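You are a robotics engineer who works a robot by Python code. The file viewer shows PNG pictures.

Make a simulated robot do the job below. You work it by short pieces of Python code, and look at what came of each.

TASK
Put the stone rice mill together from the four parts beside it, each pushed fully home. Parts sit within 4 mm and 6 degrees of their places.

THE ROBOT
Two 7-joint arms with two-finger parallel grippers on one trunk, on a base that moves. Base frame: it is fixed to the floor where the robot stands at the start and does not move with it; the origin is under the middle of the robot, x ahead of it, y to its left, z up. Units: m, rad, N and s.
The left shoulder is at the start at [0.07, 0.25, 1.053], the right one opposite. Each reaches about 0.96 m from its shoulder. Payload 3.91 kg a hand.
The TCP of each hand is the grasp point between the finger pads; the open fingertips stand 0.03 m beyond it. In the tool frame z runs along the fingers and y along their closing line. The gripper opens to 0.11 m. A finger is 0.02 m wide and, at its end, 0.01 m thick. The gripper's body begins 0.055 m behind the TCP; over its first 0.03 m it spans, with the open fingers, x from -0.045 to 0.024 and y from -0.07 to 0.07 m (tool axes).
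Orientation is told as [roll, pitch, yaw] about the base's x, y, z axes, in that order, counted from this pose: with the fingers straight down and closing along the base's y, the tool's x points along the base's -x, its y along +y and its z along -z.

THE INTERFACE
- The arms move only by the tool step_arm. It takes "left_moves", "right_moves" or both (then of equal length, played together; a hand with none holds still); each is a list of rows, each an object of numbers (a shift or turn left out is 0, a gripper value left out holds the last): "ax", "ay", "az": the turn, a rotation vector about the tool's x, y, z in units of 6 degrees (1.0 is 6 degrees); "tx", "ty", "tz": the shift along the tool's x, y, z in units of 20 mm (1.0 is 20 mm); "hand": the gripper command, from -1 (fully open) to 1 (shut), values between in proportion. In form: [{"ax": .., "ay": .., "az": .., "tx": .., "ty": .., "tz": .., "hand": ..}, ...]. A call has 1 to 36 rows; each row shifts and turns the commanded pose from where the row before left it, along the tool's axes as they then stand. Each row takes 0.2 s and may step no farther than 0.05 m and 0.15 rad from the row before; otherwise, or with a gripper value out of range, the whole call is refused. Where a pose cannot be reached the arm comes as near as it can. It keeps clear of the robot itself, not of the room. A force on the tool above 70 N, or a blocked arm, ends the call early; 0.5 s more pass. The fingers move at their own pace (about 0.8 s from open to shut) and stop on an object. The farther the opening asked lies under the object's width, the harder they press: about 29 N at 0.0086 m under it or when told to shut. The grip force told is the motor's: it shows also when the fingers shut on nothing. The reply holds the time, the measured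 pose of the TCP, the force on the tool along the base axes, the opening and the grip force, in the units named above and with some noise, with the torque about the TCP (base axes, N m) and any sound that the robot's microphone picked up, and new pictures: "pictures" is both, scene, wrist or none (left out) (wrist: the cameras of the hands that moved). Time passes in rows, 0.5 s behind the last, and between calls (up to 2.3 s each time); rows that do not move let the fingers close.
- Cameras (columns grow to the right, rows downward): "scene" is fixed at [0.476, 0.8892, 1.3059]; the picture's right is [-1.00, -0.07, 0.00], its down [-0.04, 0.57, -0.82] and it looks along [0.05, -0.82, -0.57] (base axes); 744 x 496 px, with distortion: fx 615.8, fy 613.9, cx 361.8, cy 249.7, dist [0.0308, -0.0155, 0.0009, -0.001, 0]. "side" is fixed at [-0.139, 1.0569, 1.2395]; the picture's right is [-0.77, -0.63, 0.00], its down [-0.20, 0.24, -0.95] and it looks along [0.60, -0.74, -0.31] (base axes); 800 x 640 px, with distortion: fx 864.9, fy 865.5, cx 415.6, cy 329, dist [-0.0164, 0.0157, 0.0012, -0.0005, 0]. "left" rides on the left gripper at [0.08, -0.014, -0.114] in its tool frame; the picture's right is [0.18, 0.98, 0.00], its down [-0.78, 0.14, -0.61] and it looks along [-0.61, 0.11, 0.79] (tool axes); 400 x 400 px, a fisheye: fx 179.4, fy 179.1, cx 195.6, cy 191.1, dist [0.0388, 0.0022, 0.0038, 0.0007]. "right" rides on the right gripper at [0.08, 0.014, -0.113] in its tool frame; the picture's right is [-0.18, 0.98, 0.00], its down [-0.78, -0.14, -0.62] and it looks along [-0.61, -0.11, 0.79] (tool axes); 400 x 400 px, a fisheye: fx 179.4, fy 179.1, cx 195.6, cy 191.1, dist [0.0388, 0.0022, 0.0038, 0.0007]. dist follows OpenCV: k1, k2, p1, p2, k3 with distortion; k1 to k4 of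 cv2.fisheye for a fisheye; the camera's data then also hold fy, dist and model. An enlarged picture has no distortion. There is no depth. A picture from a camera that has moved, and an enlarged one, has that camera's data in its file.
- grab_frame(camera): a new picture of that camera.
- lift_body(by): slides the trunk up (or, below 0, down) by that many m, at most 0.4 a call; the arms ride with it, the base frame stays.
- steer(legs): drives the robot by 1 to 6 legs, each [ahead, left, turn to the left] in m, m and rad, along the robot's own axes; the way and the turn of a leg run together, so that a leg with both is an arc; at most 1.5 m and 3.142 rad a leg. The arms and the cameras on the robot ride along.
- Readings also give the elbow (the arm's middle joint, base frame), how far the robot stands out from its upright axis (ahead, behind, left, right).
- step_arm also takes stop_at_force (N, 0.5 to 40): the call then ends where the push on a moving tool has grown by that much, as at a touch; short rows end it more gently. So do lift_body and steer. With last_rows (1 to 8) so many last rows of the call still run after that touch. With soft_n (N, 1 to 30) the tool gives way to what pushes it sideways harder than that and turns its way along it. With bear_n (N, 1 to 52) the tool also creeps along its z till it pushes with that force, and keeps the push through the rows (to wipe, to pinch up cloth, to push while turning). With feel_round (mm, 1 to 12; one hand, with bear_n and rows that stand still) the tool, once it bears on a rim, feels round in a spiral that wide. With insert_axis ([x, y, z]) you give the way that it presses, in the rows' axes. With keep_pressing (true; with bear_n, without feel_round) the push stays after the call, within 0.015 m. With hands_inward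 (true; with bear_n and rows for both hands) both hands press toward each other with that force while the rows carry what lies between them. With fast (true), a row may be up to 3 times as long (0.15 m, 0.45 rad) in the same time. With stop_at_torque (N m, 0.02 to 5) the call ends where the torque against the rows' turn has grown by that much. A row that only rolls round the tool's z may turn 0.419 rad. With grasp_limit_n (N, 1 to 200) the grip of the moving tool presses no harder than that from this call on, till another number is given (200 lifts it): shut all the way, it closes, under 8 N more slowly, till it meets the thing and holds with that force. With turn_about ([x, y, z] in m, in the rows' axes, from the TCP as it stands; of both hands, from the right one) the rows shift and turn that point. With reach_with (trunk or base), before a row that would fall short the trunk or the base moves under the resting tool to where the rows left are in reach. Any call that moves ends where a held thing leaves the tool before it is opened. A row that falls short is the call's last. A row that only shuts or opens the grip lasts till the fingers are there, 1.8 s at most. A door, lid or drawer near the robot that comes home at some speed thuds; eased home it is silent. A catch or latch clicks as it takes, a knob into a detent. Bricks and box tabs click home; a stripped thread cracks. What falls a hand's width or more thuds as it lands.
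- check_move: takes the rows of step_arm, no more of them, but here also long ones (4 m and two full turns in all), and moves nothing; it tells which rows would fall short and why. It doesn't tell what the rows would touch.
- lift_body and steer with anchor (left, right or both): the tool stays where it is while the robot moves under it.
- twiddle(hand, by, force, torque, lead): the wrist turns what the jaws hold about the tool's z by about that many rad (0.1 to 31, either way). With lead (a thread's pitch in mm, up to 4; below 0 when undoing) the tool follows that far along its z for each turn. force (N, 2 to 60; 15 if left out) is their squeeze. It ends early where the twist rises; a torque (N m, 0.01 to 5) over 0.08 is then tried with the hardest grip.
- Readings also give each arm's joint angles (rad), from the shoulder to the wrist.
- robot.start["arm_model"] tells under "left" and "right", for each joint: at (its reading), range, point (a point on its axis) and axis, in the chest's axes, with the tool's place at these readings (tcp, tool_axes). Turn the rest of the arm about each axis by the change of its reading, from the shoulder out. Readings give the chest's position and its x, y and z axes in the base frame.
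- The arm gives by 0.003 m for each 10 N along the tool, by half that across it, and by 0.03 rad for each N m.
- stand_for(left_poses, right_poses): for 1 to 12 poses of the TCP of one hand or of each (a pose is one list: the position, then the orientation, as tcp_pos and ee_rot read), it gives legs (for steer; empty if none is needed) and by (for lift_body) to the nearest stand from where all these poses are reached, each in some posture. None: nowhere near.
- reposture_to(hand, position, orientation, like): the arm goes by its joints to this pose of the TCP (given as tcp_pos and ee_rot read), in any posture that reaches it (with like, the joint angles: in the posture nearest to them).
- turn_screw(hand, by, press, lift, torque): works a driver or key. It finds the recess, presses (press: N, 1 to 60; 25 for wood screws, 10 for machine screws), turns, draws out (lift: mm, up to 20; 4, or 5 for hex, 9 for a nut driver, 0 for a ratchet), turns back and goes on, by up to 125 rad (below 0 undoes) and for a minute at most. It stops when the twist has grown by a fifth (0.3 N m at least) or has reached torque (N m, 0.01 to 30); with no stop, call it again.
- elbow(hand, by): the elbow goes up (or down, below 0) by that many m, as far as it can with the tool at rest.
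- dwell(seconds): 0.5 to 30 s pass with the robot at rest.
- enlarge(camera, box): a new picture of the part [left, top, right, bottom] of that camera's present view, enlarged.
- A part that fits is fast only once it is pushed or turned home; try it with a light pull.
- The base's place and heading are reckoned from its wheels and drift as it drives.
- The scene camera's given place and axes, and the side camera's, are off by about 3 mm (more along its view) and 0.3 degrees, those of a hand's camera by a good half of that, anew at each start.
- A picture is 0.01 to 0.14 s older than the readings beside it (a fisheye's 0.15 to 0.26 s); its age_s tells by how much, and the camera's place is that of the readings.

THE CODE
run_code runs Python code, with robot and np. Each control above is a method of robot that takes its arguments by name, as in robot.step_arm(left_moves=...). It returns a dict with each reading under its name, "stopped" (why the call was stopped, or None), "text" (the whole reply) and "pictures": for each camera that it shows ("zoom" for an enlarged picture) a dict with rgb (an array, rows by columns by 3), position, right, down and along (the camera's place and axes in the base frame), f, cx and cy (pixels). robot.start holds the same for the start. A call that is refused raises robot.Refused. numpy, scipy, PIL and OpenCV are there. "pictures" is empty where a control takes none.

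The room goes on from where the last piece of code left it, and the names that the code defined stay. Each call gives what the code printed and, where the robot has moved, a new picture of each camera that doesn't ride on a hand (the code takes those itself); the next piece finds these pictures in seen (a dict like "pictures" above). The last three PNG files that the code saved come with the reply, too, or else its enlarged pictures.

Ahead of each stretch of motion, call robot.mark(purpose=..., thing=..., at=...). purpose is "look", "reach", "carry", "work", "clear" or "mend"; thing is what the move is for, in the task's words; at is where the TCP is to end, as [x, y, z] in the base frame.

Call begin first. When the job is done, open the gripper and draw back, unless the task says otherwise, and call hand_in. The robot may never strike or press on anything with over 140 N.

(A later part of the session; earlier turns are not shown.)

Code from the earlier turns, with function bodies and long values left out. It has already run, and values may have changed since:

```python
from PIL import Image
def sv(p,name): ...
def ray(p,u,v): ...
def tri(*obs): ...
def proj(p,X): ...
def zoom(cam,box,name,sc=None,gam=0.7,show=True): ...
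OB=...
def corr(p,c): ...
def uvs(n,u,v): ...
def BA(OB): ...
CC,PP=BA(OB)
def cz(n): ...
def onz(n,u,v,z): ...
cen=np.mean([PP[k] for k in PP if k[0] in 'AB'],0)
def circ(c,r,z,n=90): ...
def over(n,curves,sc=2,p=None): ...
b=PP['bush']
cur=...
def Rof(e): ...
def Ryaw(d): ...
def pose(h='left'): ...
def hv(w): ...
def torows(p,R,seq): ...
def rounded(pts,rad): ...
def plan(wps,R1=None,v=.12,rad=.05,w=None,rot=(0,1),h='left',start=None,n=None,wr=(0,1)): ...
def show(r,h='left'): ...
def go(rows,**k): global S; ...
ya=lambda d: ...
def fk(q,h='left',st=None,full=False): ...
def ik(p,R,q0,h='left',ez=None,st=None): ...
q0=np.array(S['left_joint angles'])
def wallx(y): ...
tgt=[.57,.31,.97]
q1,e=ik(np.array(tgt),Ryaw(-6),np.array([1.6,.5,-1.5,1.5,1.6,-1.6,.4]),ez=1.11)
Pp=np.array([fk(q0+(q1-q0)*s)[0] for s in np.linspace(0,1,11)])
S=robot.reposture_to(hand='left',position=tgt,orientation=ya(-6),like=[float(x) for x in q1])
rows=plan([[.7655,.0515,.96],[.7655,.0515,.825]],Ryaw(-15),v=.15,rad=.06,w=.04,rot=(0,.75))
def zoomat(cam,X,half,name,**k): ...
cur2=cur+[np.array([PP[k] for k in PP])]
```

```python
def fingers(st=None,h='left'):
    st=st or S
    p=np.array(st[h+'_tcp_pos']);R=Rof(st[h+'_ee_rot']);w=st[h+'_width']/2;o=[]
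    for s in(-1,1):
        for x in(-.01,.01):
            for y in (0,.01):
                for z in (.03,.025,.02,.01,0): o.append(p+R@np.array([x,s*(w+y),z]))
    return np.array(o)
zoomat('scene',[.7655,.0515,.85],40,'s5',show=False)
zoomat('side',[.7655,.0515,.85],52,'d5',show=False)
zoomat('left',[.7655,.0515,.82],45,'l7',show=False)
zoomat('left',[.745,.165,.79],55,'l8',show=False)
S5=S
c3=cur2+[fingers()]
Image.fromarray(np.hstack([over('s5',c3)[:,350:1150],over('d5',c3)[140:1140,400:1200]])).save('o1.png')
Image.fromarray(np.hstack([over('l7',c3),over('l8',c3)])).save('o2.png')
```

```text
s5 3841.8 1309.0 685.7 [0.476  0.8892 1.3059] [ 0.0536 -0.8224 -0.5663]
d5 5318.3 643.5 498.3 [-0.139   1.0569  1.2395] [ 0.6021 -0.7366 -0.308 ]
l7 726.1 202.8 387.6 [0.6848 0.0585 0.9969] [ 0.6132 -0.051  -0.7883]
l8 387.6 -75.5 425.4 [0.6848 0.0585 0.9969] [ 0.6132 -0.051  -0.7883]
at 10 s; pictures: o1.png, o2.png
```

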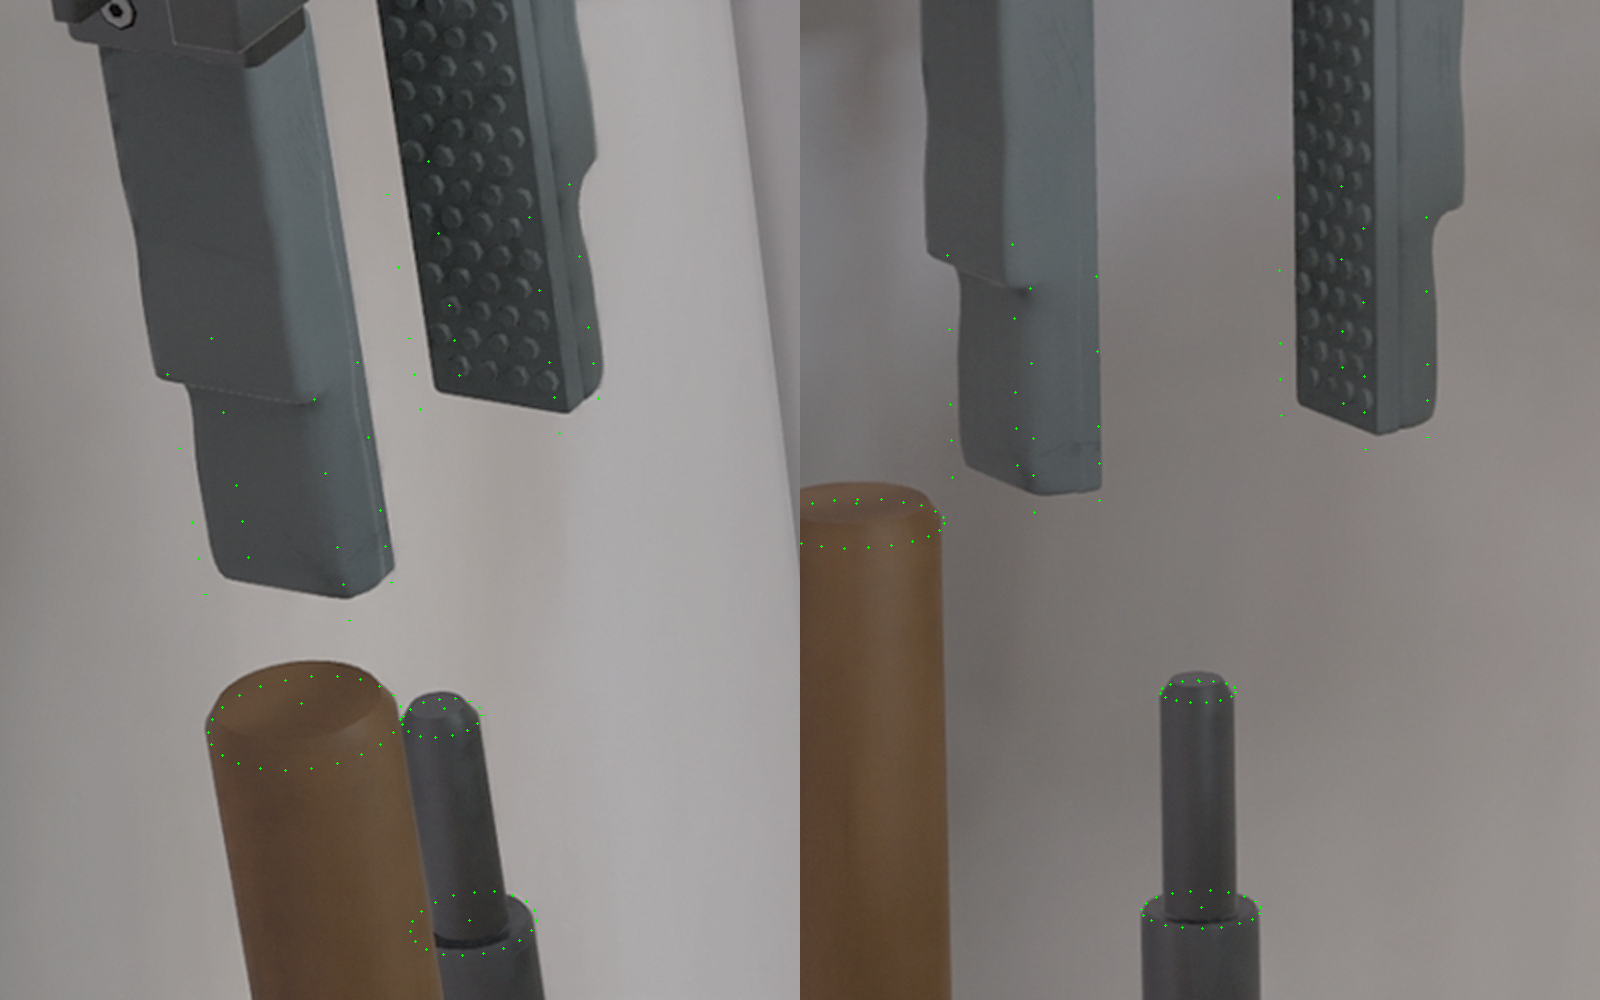

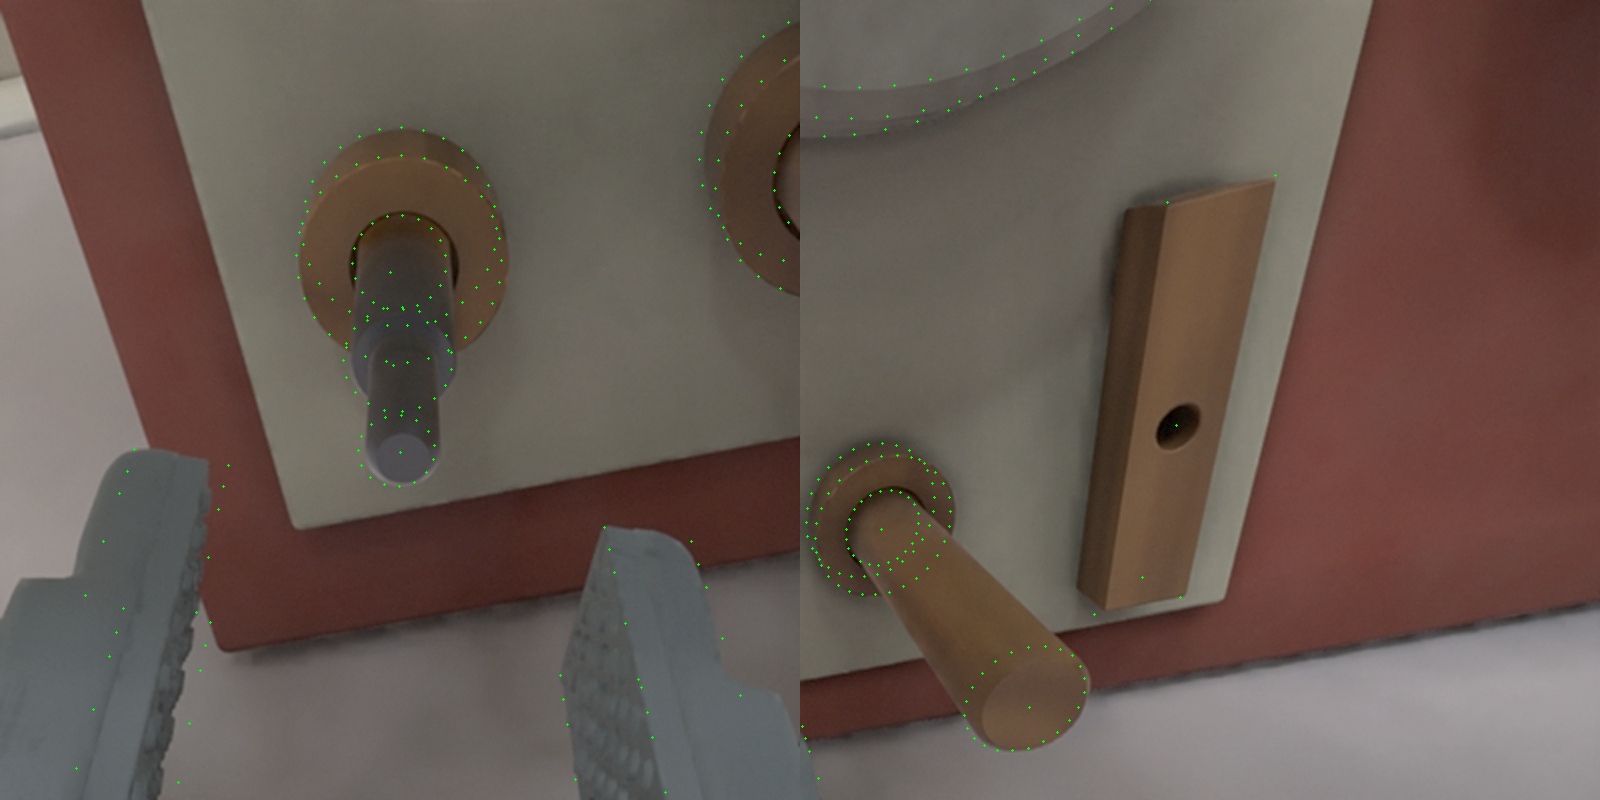

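```python
def tric(*obs):
    A=np.zeros((3,3));bb=np.zeros(3);R=[]
    for n,u,v in obs:
        o,d=ray(cz(n),u,v);M=np.eye(3)-np.outer(d,d);A+=M;bb+=M@o;R.append((o,M))
    X=np.linalg.solve(A,bb)
    return X,[round(float(np.linalg.norm(M@(X-o))),4) for o,M in R]
p,R=pose();w=S['left_width']/2+.0007
for ob,loc in [([('s5',393,195),('d5',449,271.5)],[-.01,-w,.03]),([('s5',459,206.5),('d5',489,287.5)],[.01,-w,.03]),([('s5',372.5,284.5),('d5',350.5,314)],[.01,w,.03])]:
    X,e=tric(*ob);print(X.round(4),e,'delta',((X-(p+R@np.array(loc)))*1000).round(1))
OB2={k:list(v) for k,v in OB.items()}
OB2['bush'].append(('l5',374,438))
for k,uv in dict(rhole=(130,312),A1o=(396,236),A1i=(402,312),A2i=(426,560),A2o=(429,616),B1o=(542,297),B1i=(545,368),B2i=(552,605),B2o=(553,658)).items(): OB2[k].append(('l6',*uv))
OB2['pintop'].append(('l7',403,458));OB2['pincup']=[('d1',554.5,356),('l3',285,327),('l7',404,264)];OB2['pinsh'].append(('l7',404,362))
for k,uv in dict(bar1=(365,206),bar2=(474,181),bar3=(386,596),bar4=(306,611),barhole=(378,427),htop=(233,706)).items(): OB2[k].append(('l8',*uv))
CC2,PP2=BA(OB2)
```

```text
[0.7677 0.0281 0.8557] [0.0001, 0.0001] delta [-1.7 -1.   1.7]
[0.7494 0.0329 0.8556] [0.0, 0.0] delta [-0.7 -1.3  1.6]
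[0.7603 0.0753 0.8558] [0.0001, 0.0001] delta [-1.  -0.4  1.9]
rms 1.5218220697203642 5.680772445025387
scene [-2.1 -0.5 -3.7 -0.4 -0.6 -4.7]
side [ 3.3  0.4 -2.2 -3.3 -2.7 -6.2]
left [ 1.9  0.6  4.  10.9 -3.9 -5.9]
right [-0.6  1.   2.  -0.8 -5.1 -0.1]
A2o [0.6019 0.0821 0.798 ] [1.  0.8 1.3]
A2i [0.5885 0.0865 0.7979] [1.  0.8 1.3]
B1o [0.5326 0.1327 0.7985] [0.9 0.8 1.2]
B1i [0.5459 0.1285 0.7982] [0.9 0.8 1.2]
A1o [0.5241 0.1073 0.7985] [0.9 0.8 1.3]
A1i [0.5376 0.1033 0.7989] [0.9 0.8 1.3]
B2o [0.6101 0.1077 0.7978] [1.  0.8 1.3]
B2i [0.597 0.112 0.798] [1.  0.8 1.3]
rhole [0.5442 0.0371 0.7877] [0.9 0.8 1.3]
bush [0.5644 0.3657 0.78  ] [1.  0.9 1.2]
barhole [0.7367 0.2024 0.7493] [1.1 0.9 1.3]
bar1 [0.687  0.184  0.7493] [1.  0.9 1.3]
bar2 [0.6841 0.2079 0.7494] [1.  0.9 1.3]
bar3 [0.7863 0.2214 0.7488] [1.1 1.  1.3]
bar4 [0.7892 0.1972 0.7491] [1.1 0.9 1.3]
bar3b [0.7876 0.2203 0.7268] [1.3 1.3 1.5]
pintop [0.7681 0.052  0.8206] [1.  0.9 1.3]
pinsh [0.768  0.0519 0.789 ] [1.  0.9 1.4]
pincup [0.7674 0.0516 0.7467] [1.1 0.9 1.4]
htop [0.7593 0.1252 0.8627] [1.  0.9 1.3]
hcup [0.7588 0.1243 0.7449] [1.2 1.1 1.5]
at 10 s; pictures: none, as the robot has not moved
```

```python
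dl=np.array([-.0011,-.0009,.0017])
g=np.array([.7655,.0515,.823])-dl
robot.mark(purpose='reach',thing='iron pivot pin of the rice mill',at=g.tolist())
go(plan([g],v=.06,w=.026)+[{'hand':1.}])
Sg=S
zoomat('scene',[.7655,.0515,.80],40,'s5',show=False)
zoomat('side',[.7655,.0515,.80],52,'d5',show=False)
zoomat('left',[.7655,.0515,.80],45,'l7',show=False)
c3=cur2+[fingers()+dl]
Image.fromarray(np.hstack([over('s5',c3)[100:900,450:1050],over('d5',c3)[240:1040,500:1100],over('l7',[])[:,100:700]])).save('o1.png')
```

```text
t 11.9 stopped None | pos [0.7659, 0.0521, 0.8218] rot [  0.23  -0.17 -15.07] F [0.4, 0.5, 0.2] T [-0.02, -0.02, 0.03] w 0.0091 g 29.3
   > left joints allow a turn about the tool's z of: [3.316, -2.443]
s5 3841.8 1278.4 510.9 [0.476  0.8892 1.3059] [ 0.0536 -0.8224 -0.5663]
d5 5321.8 643.4 314.0 [-0.139   1.0569  1.2395] [ 0.6021 -0.7366 -0.308 ]
l7 747.0 207.1 309.2 [0.6853 0.0589 0.9359] [ 0.6157 -0.0495 -0.7865]
at 12 s; pictures: scene, side, o1.png
```

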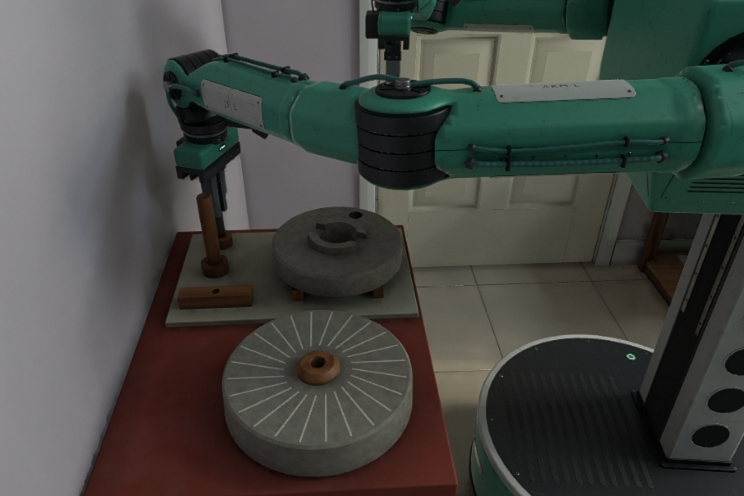

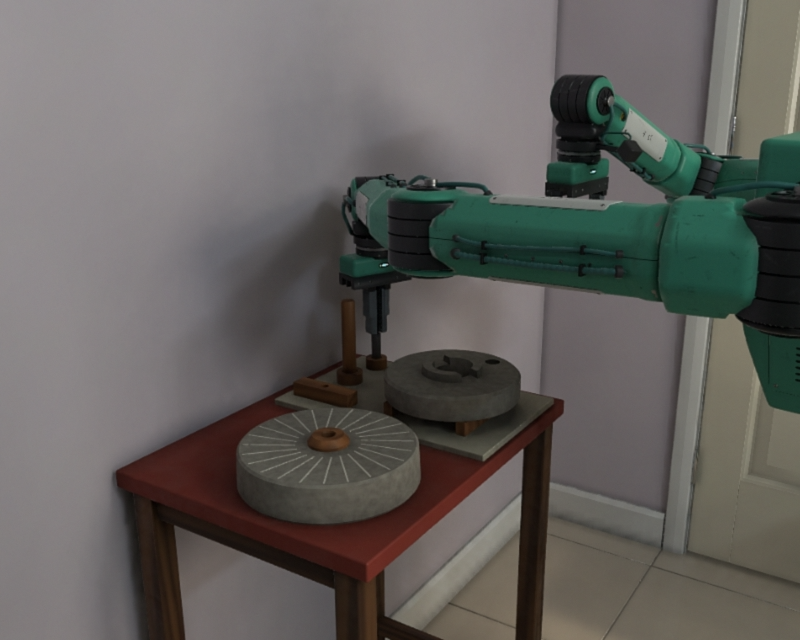

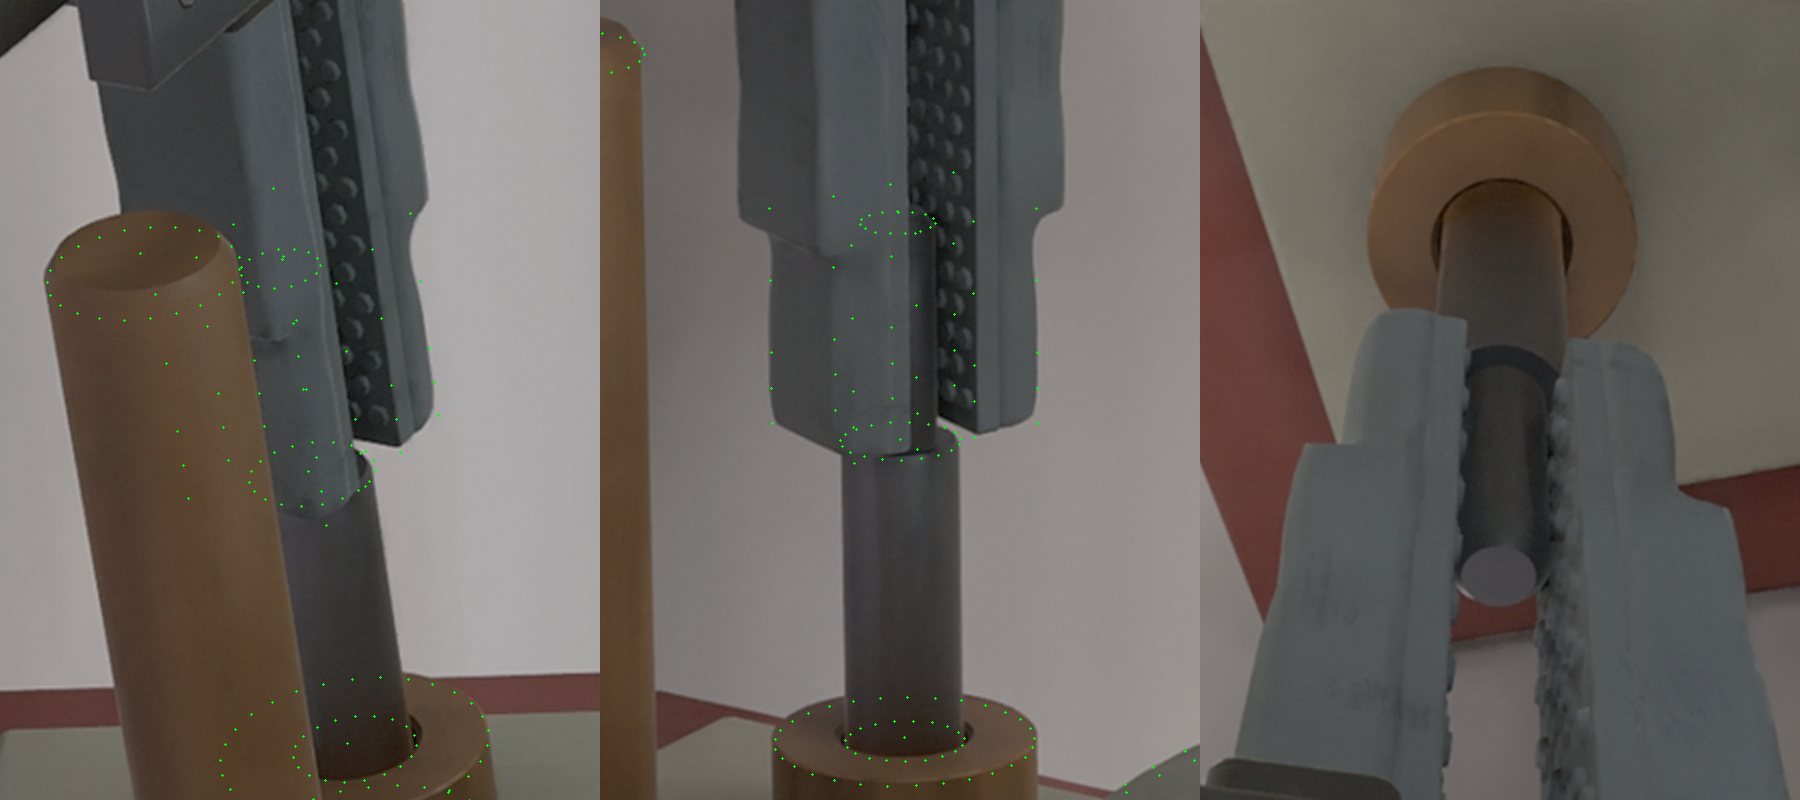

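```python
p,R=pose()
t=np.array([b[0],b[1],.8835])-dl
robot.mark(purpose='carry',thing='iron pivot pin into the bed stone',at=[float(t[0]),float(t[1]),.84])
rows=plan([[p[0],p[1],.93],[.66,.15,.94],[t[0],t[1],.93],t],Ryaw(-15),v=.13,rad=.045)
print(len(rows),robot.check_move(left_moves=rows)['text'])
go(rows)
def look3(X,curves,hs=40,hd=52,hl=45,name='o1.png'):
    zoomat('scene',X,hs,'s5',show=False);zoomat('side',X,hd,'d5',show=False);zoomat('left',X,hl,'l7',show=False)
    Image.fromarray(np.hstack([over('s5',curves)[100:900,444:1044],over('d5',curves)[240:1040,500:1100],over('l7',curves)[:,100:700]])).save(name)
def px(n,u,v):
    return {'s5':(n,(u+444+.5)/2-.5,(v+100+.5)/2-.5),'d5':(n,(u-100+.5)/2-.5,(v+240+.5)/2-.5),'l7':(n,(u-1100+.5)/2-.5,(v+.5)/2-.5)}[n]
```

```text
22 every row is in reach
t 17.4 stopped None | pos [0.565, 0.3673, 0.8831] rot [ -0.06   0.06 -15.01] F [-0.6, 0.0, -0.9] T [0.01, -0.03, 0.01] w 0.0093 g 29.0
   > left joints allow a turn about the tool's z of: [3.316, -2.443]
at 17 s; pictures: scene, side
```

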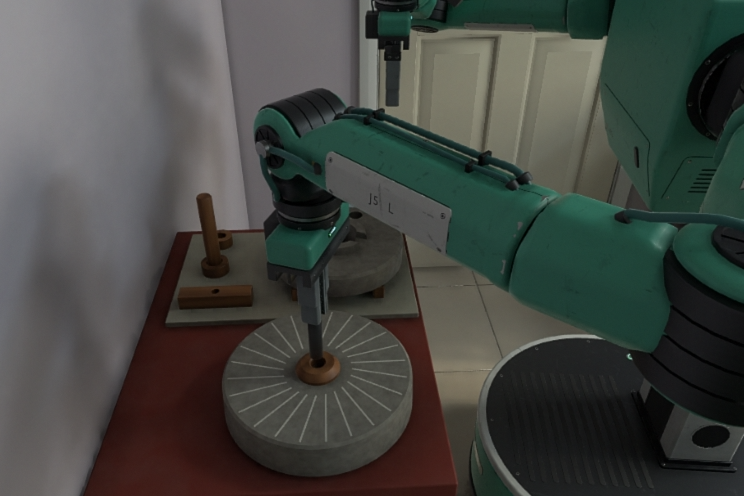

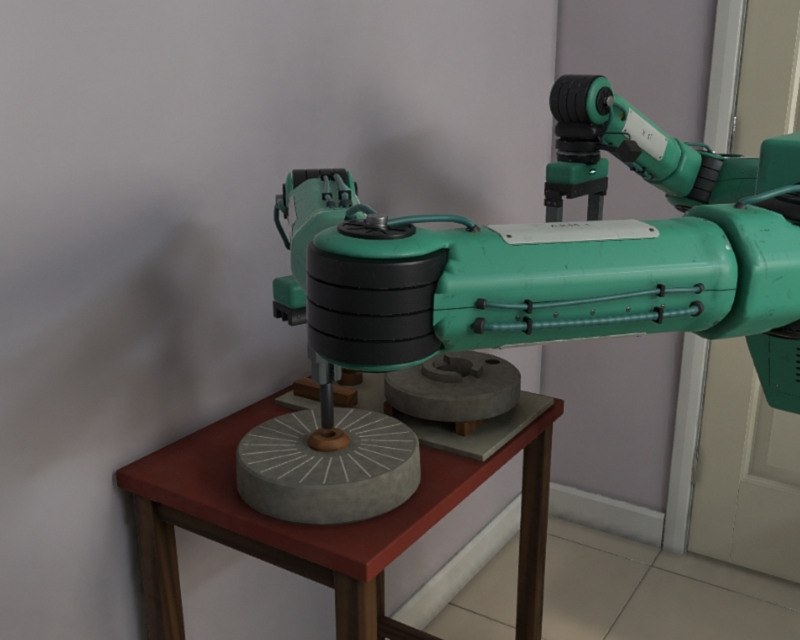

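```python
p,R=pose();zb=p[2]+dl[2]
c4=[circ(b,.0098,.7833,30),circ(b,.0195,.7833,40),circ(b,.008,zb-.0325,24),circ(b,.008,zb-.0905,24)]
look3([b[0],b[1],.815],c4)
```

```text
s5 3826.1 662.0 -317.9 [0.476  0.8892 1.3059] [ 0.0536 -0.8224 -0.5663]
d5 5321.8 938.8 -190.5 [-0.139   1.0569  1.2395] [ 0.6021 -0.7366 -0.308 ]
l7 720.9 202.7 400.3 [0.4844 0.3732 0.9971] [ 0.6116 -0.05   -0.7896]
at 17 s; pictures: o1.png
```

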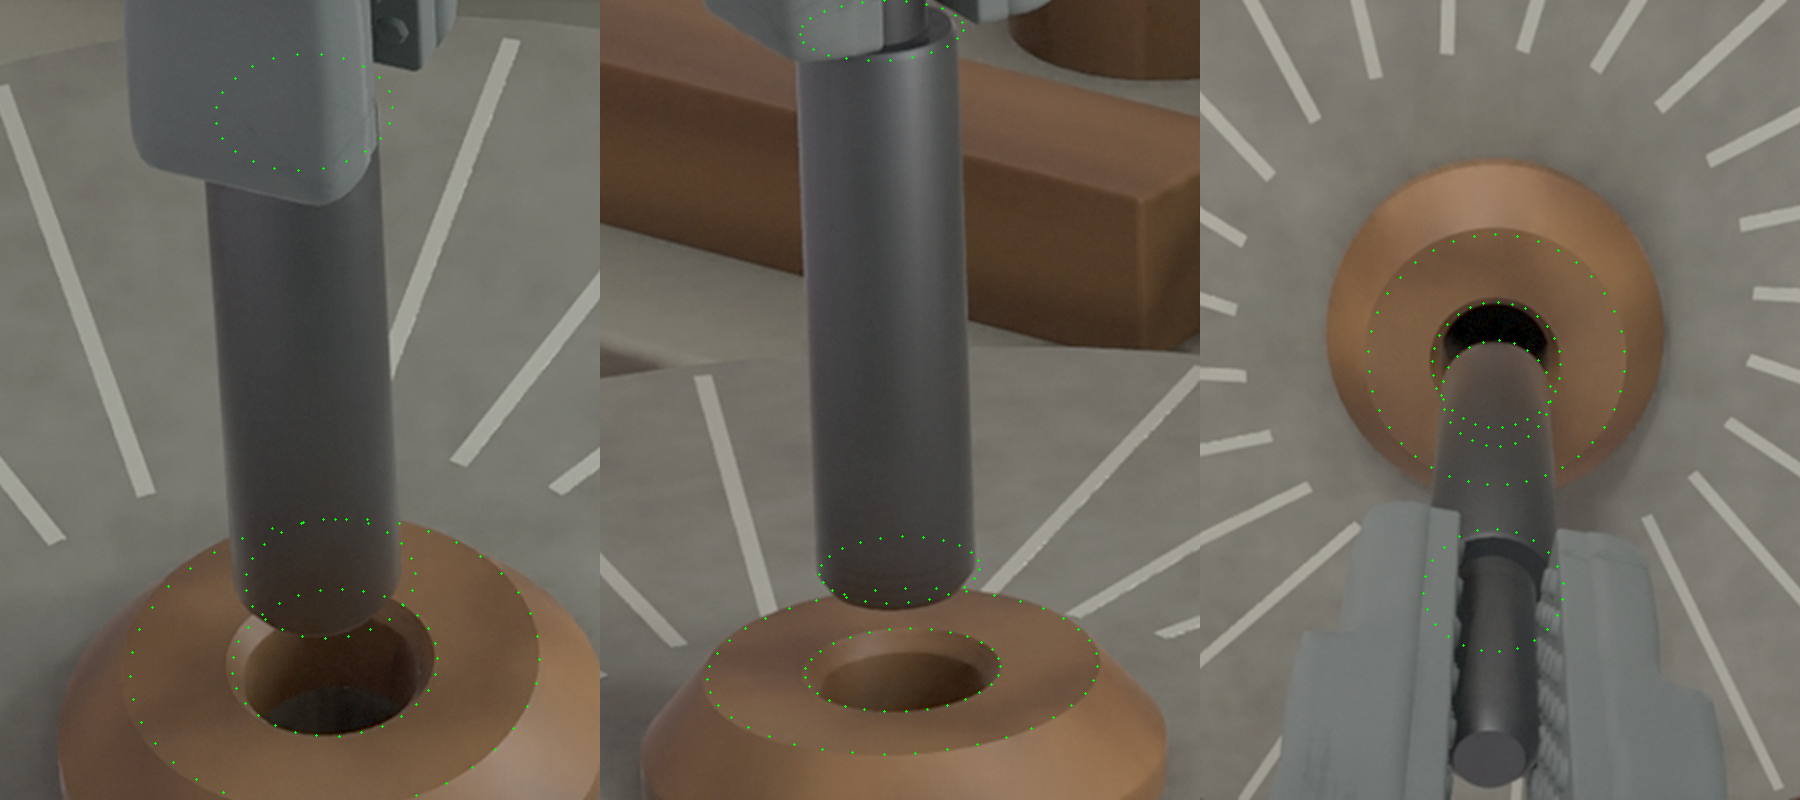

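```python
p,R=pose()
xy=p[:2]+np.array([-.00095,.00045])
robot.mark(purpose='carry',thing='iron pivot pin into the bed stone',at=[float(xy[0]),float(xy[1]),.838])
seq=[(np.array([*xy,z]),Ryaw(-15),None) for z in np.arange(p[2]-.004,.825,-.004)]
go(torows(p,R,seq),stop_at_force=8)
```

```text
t 20.7 stopped stopped in row 14 (left hand): the force on the tool changed by as much as was asked; the commanded pose now lies on the row's line, as far along as the tool got | pos [0.5642, 0.367, 0.8372] rot [ -0.06   0.06 -15.01] F [0.2, 0.0, -0.4] T [-0.04, -0.06, 0.0] w 0.0093 g 28.9
   > left joints allow a turn about the tool's z of: [3.316, -2.443]
   > stopped in row 14 (left hand): the force on the tool changed by as much as was asked; the commanded pose now lies on the row's line, as far along as the tool got
at 21 s; pictures: scene, side
```

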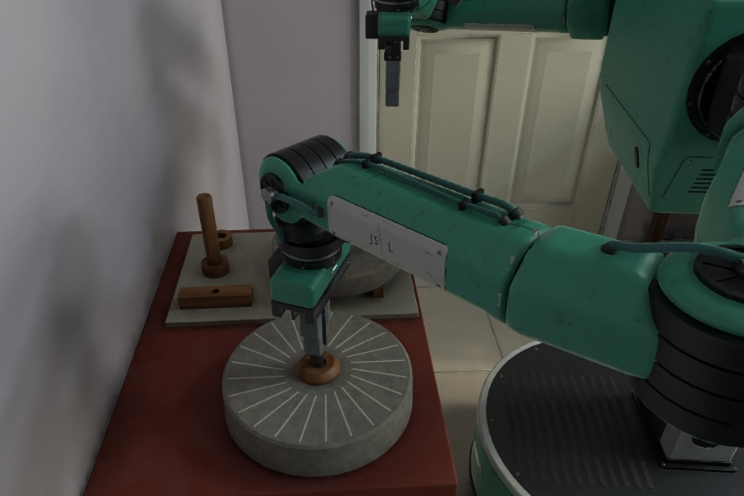

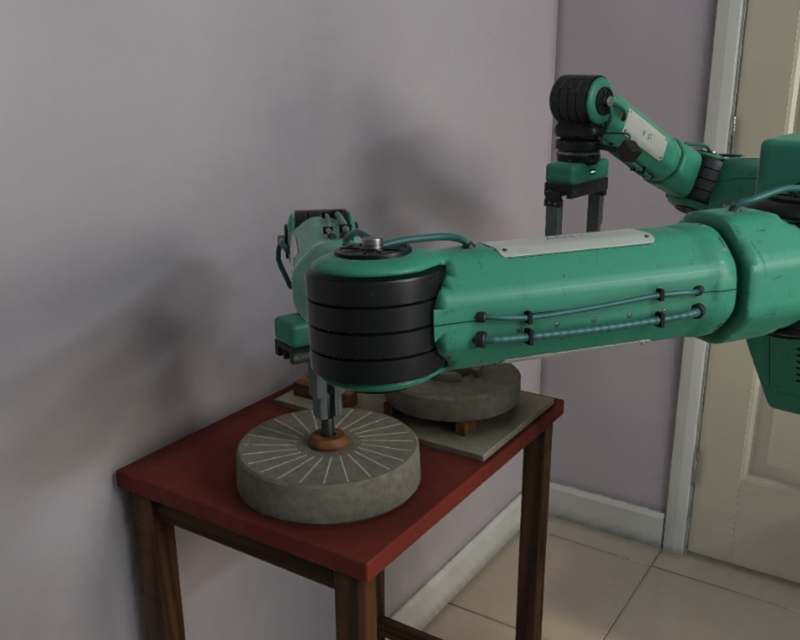

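```python
p,R=pose()
robot.mark(purpose='work',thing='press the iron pivot pin home',at=p.tolist())
go([{'tz':0.}]*6,bear_n=25)
c4=[circ(b,.0098,.7833,30),circ(b,.008,.8065,24),circ(b,.005,.8372,16)]
look3([b[0],b[1],.81],c4)
```

```text
t 22.2 stopped None | pos [0.5645, 0.3666, 0.835] rot [  0.29  -0.29 -15.13] F [-3.1, 0.1, 24.1] T [0.07, -0.01, 0.0] w 0.0096 g 29.0
   > left joints allow a turn about the tool's z of: [3.316, -2.443]
s5 3826.1 662.0 -336.4 [0.476  0.8892 1.3059] [ 0.0536 -0.8224 -0.5663]
d5 5321.8 938.8 -208.6 [-0.139   1.0569  1.2395] [ 0.6021 -0.7366 -0.308 ]
l7 747.0 207.1 309.2 [0.483  0.3736 0.9477] [ 0.6175 -0.0485 -0.7851]
at 22 s; pictures: scene, side, o1.png
```

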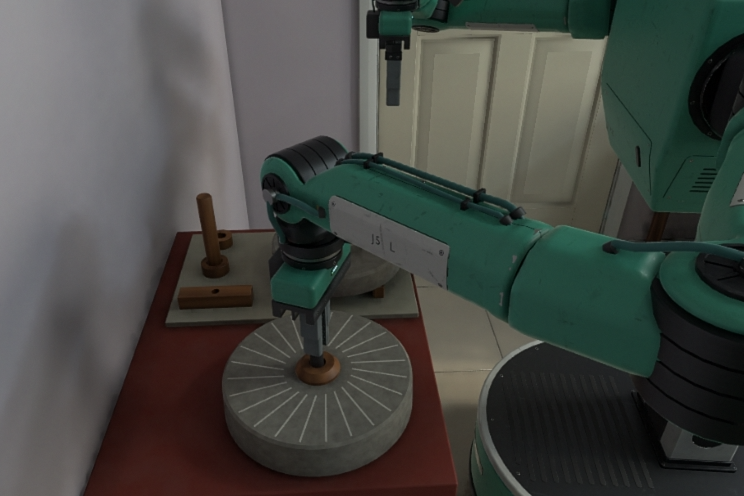

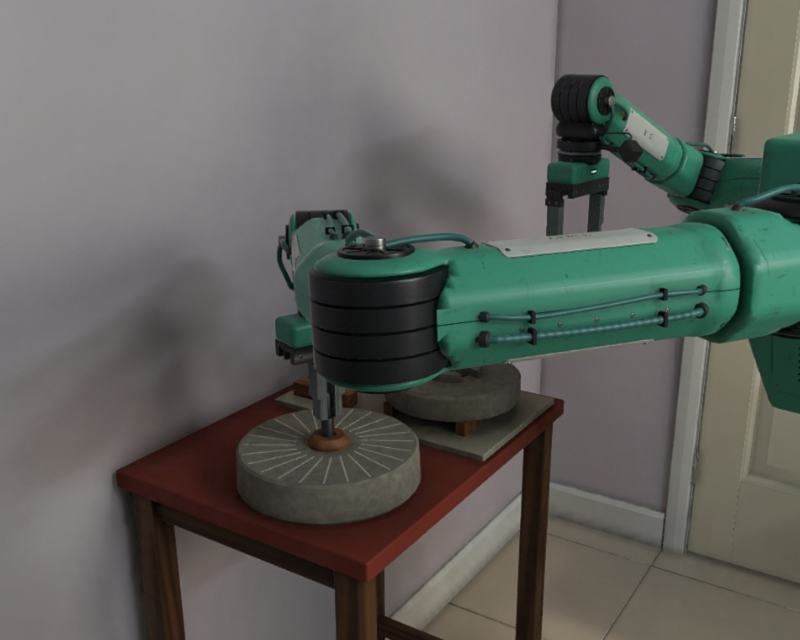

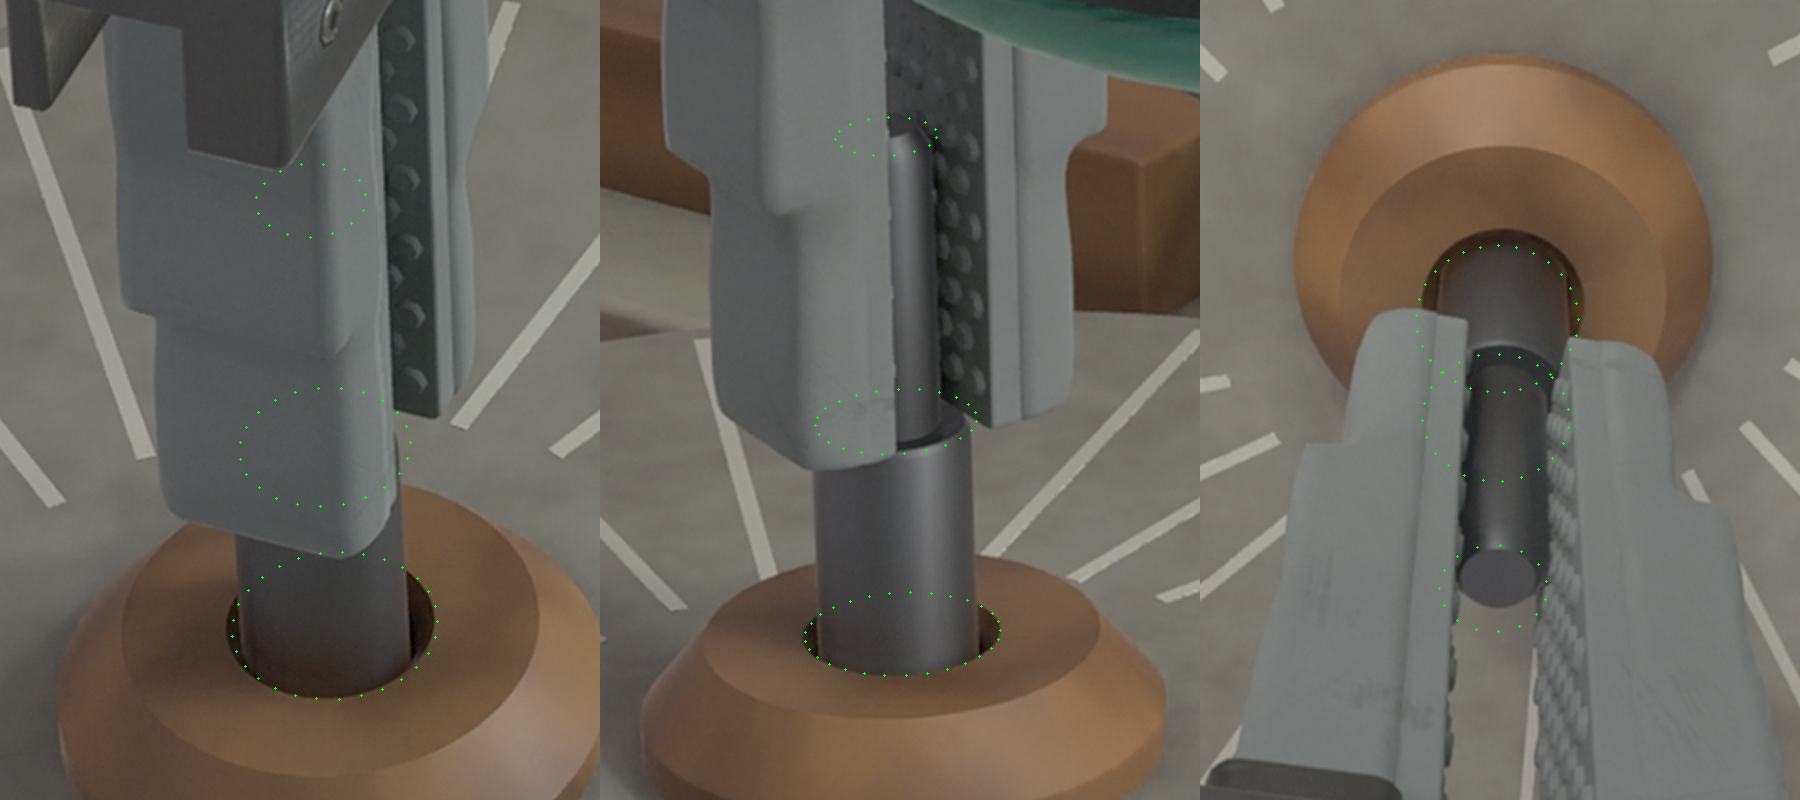

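```python
p,R=pose()
robot.mark(purpose='work',thing='light pull on the iron pivot pin',at=(p+[0,0,.004]).tolist())
go([{'tz':-.06}]*3+[{'tz':0.}]*2,stop_at_force=5)
look3([b[0],b[1],.81],c4)
```

```text
t 23.0 stopped stopped in row 2 (left hand): the force on the tool changed by as much as was asked; the commanded pose now lies on the row's line, as far along as the tool got | pos [0.5645, 0.3668, 0.8362] rot [ -0.06  -0.11 -14.95] F [0.7, -0.1, -0.7] T [0.04, -0.04, 0.01] w 0.0091 g 28.9
   > left joints allow a turn about the tool's z of: [3.316, -2.443]
   > stopped in row 2 (left hand): the force on the tool changed by as much as was asked; the commanded pose now lies on the row's line, as far along as the tool got
s5 3826.1 662.0 -336.4 [0.476  0.8892 1.3059] [ 0.0536 -0.8224 -0.5663]
d5 5321.8 938.8 -208.6 [-0.139   1.0569  1.2395] [ 0.6021 -0.7366 -0.308 ]
l7 745.2 202.6 317.9 [0.4844 0.3733 0.9492] [ 0.6149 -0.0535 -0.7868]
at 23 s; pictures: scene, side, o1.png
```

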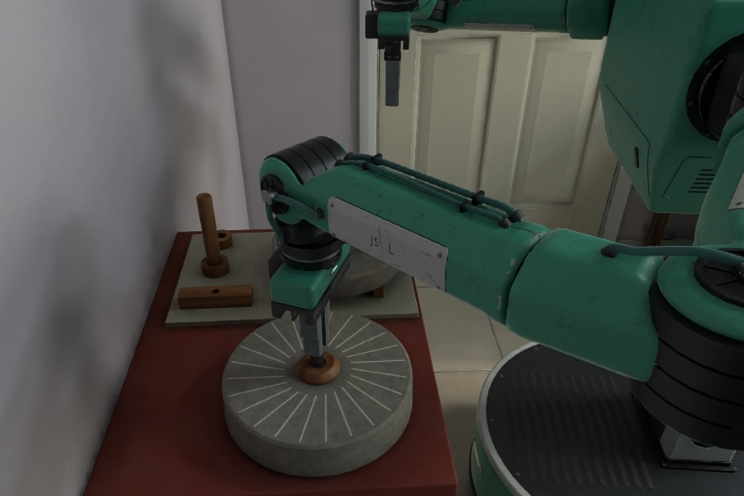

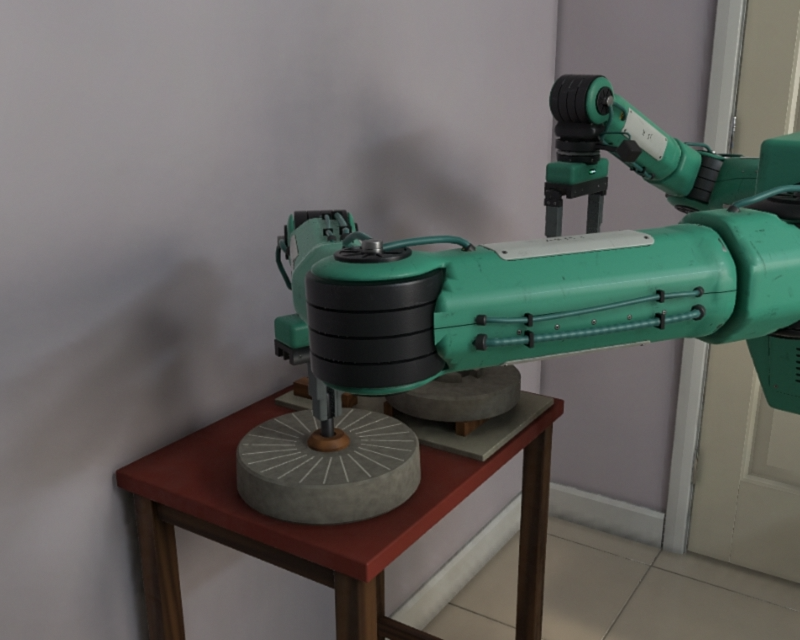

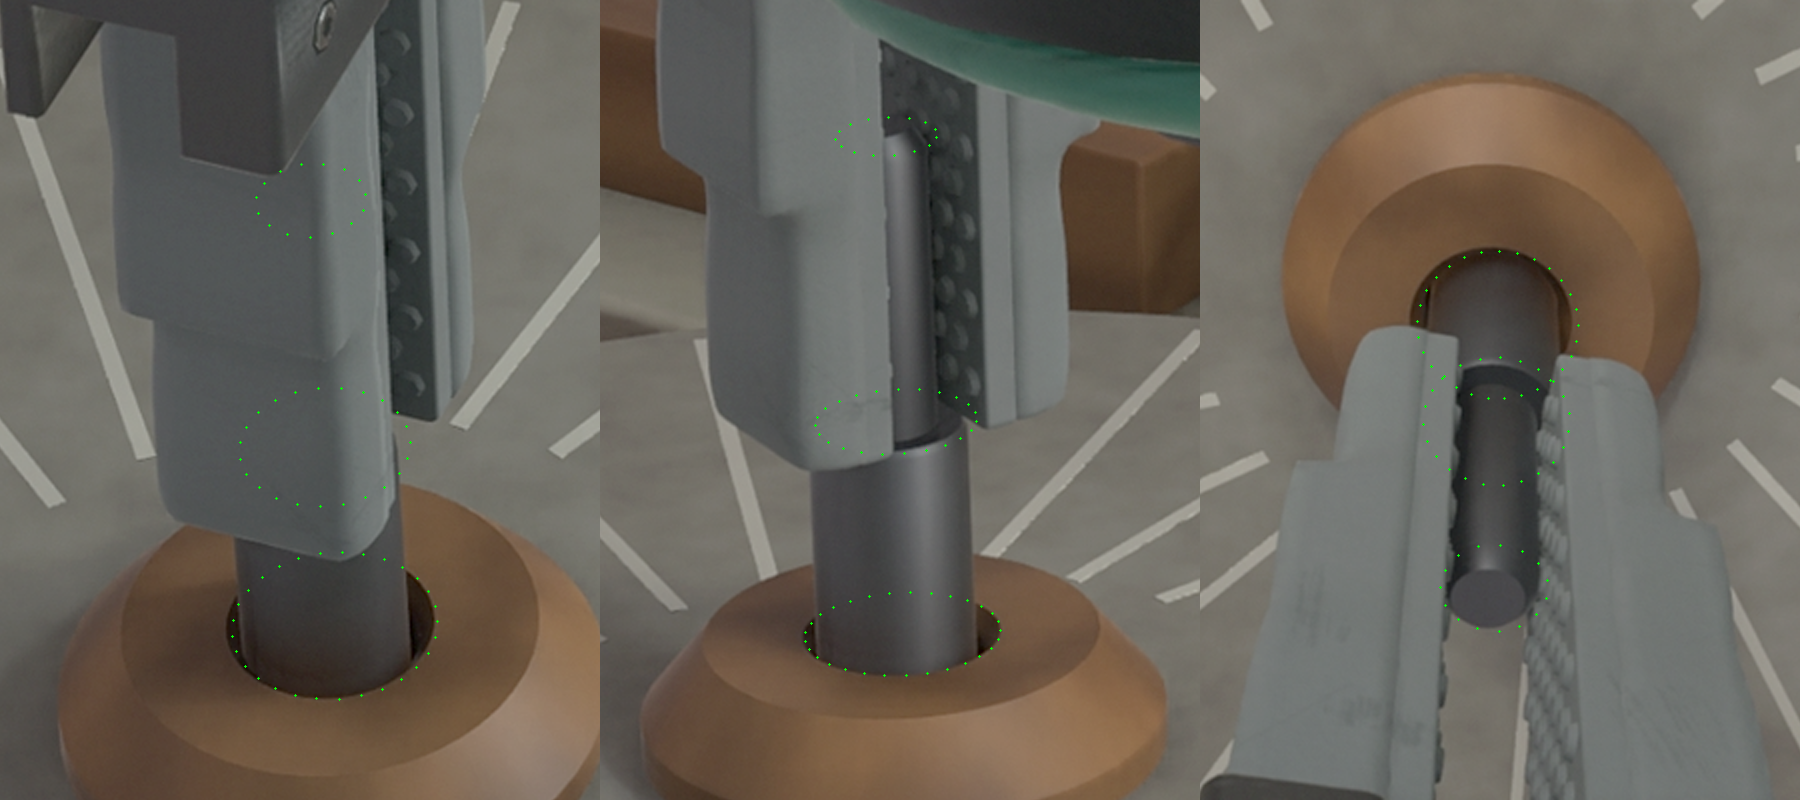

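```python
go([{'tz':-.05}]*2+[{'tz':0.}]*3,stop_at_force=5)
look3([b[0],b[1],.81],c4)
```

```text
t 24.2 stopped None | pos [0.5639, 0.3671, 0.8395] rot [ -0.06  -0.11 -15.07] F [0.2, -0.6, -0.6] T [-0.01, -0.02, -0.03] w 0.0091 g 28.9
   > left joints allow a turn about the tool's z of: [3.316, -2.443]
s5 3826.1 662.0 -336.4 [0.476  0.8892 1.3059] [ 0.0536 -0.8224 -0.5663]
d5 5321.8 938.8 -208.6 [-0.139   1.0569  1.2395] [ 0.6021 -0.7366 -0.308 ]
l7 746.1 211.8 313.6 [0.4823 0.3752 0.9525] [ 0.6137 -0.0545 -0.7877]
at 24 s; pictures: scene, side, o1.png
```

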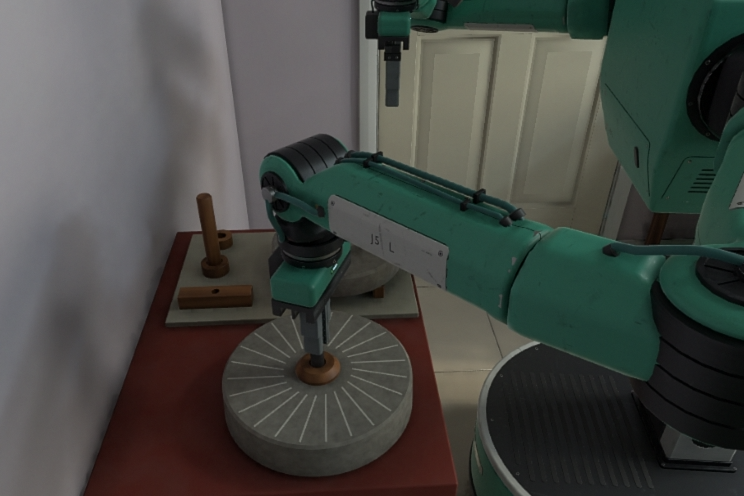

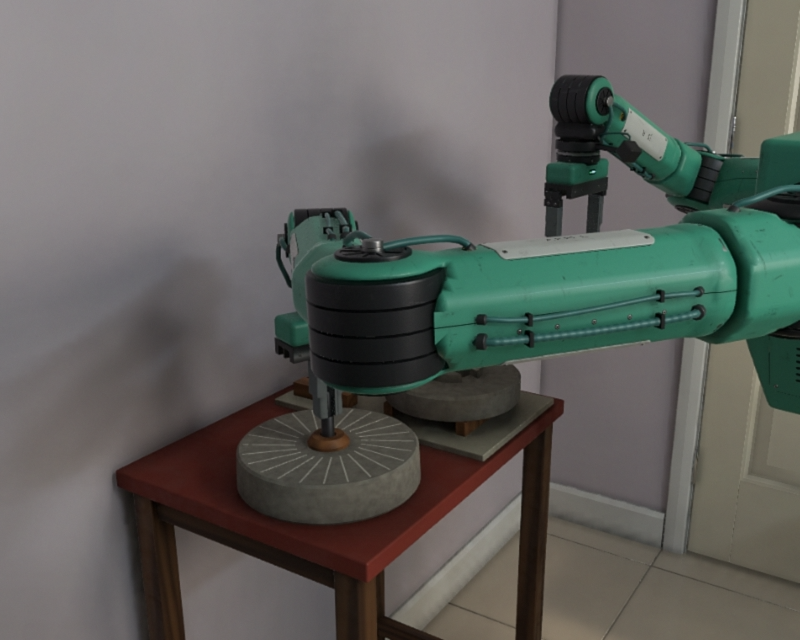

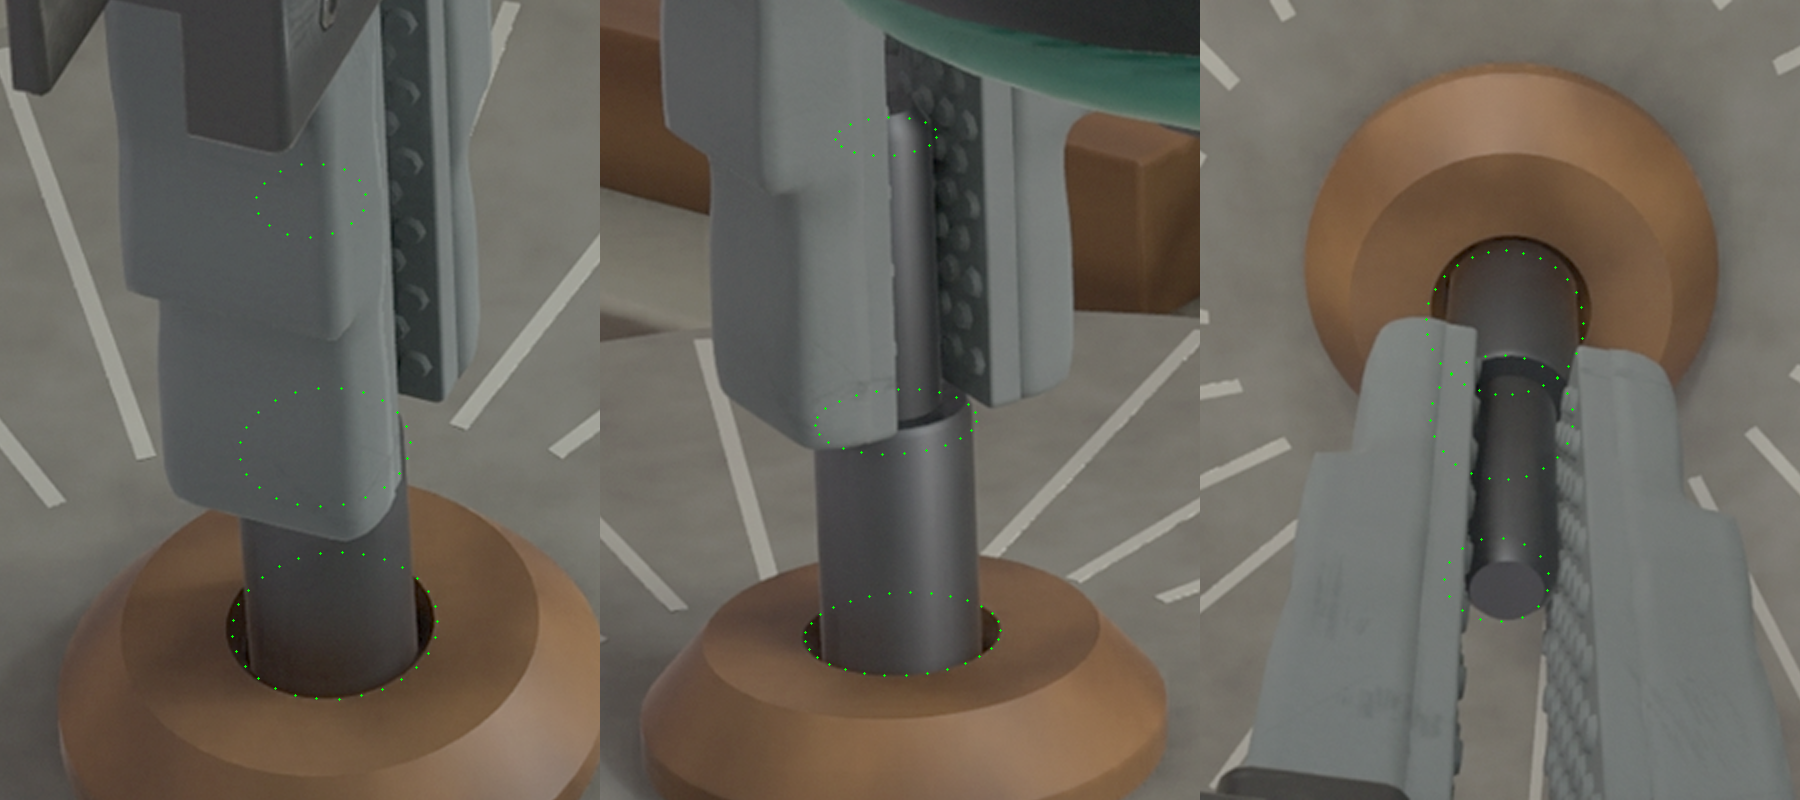

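```python
p,R=pose()
robot.mark(purpose='work',thing='press the iron pivot pin home',at=[p[0],p[1],.835])
go([{'tz':0.}]*6,bear_n=40)
look3([b[0],b[1],.81],c4)
```

```text
t 25.6 stopped None | pos [0.5655, 0.3657, 0.8352] rot [  0.29  -0.17 -15.01] F [-3.4, 3.6, 39.4] T [0.23, 0.22, 0.0] w 0.0091 g 28.7
   > left joints allow a turn about the tool's z of: [3.316, -2.443]
s5 3826.1 662.0 -336.4 [0.476  0.8892 1.3059] [ 0.0536 -0.8224 -0.5663]
d5 5321.8 938.8 -208.6 [-0.139   1.0569  1.2395] [ 0.6021 -0.7366 -0.308 ]
l7 747.0 202.6 313.4 [0.4836 0.3725 0.9477] [ 0.6157 -0.0482 -0.7864]
at 26 s; pictures: scene, side, o1.png
```

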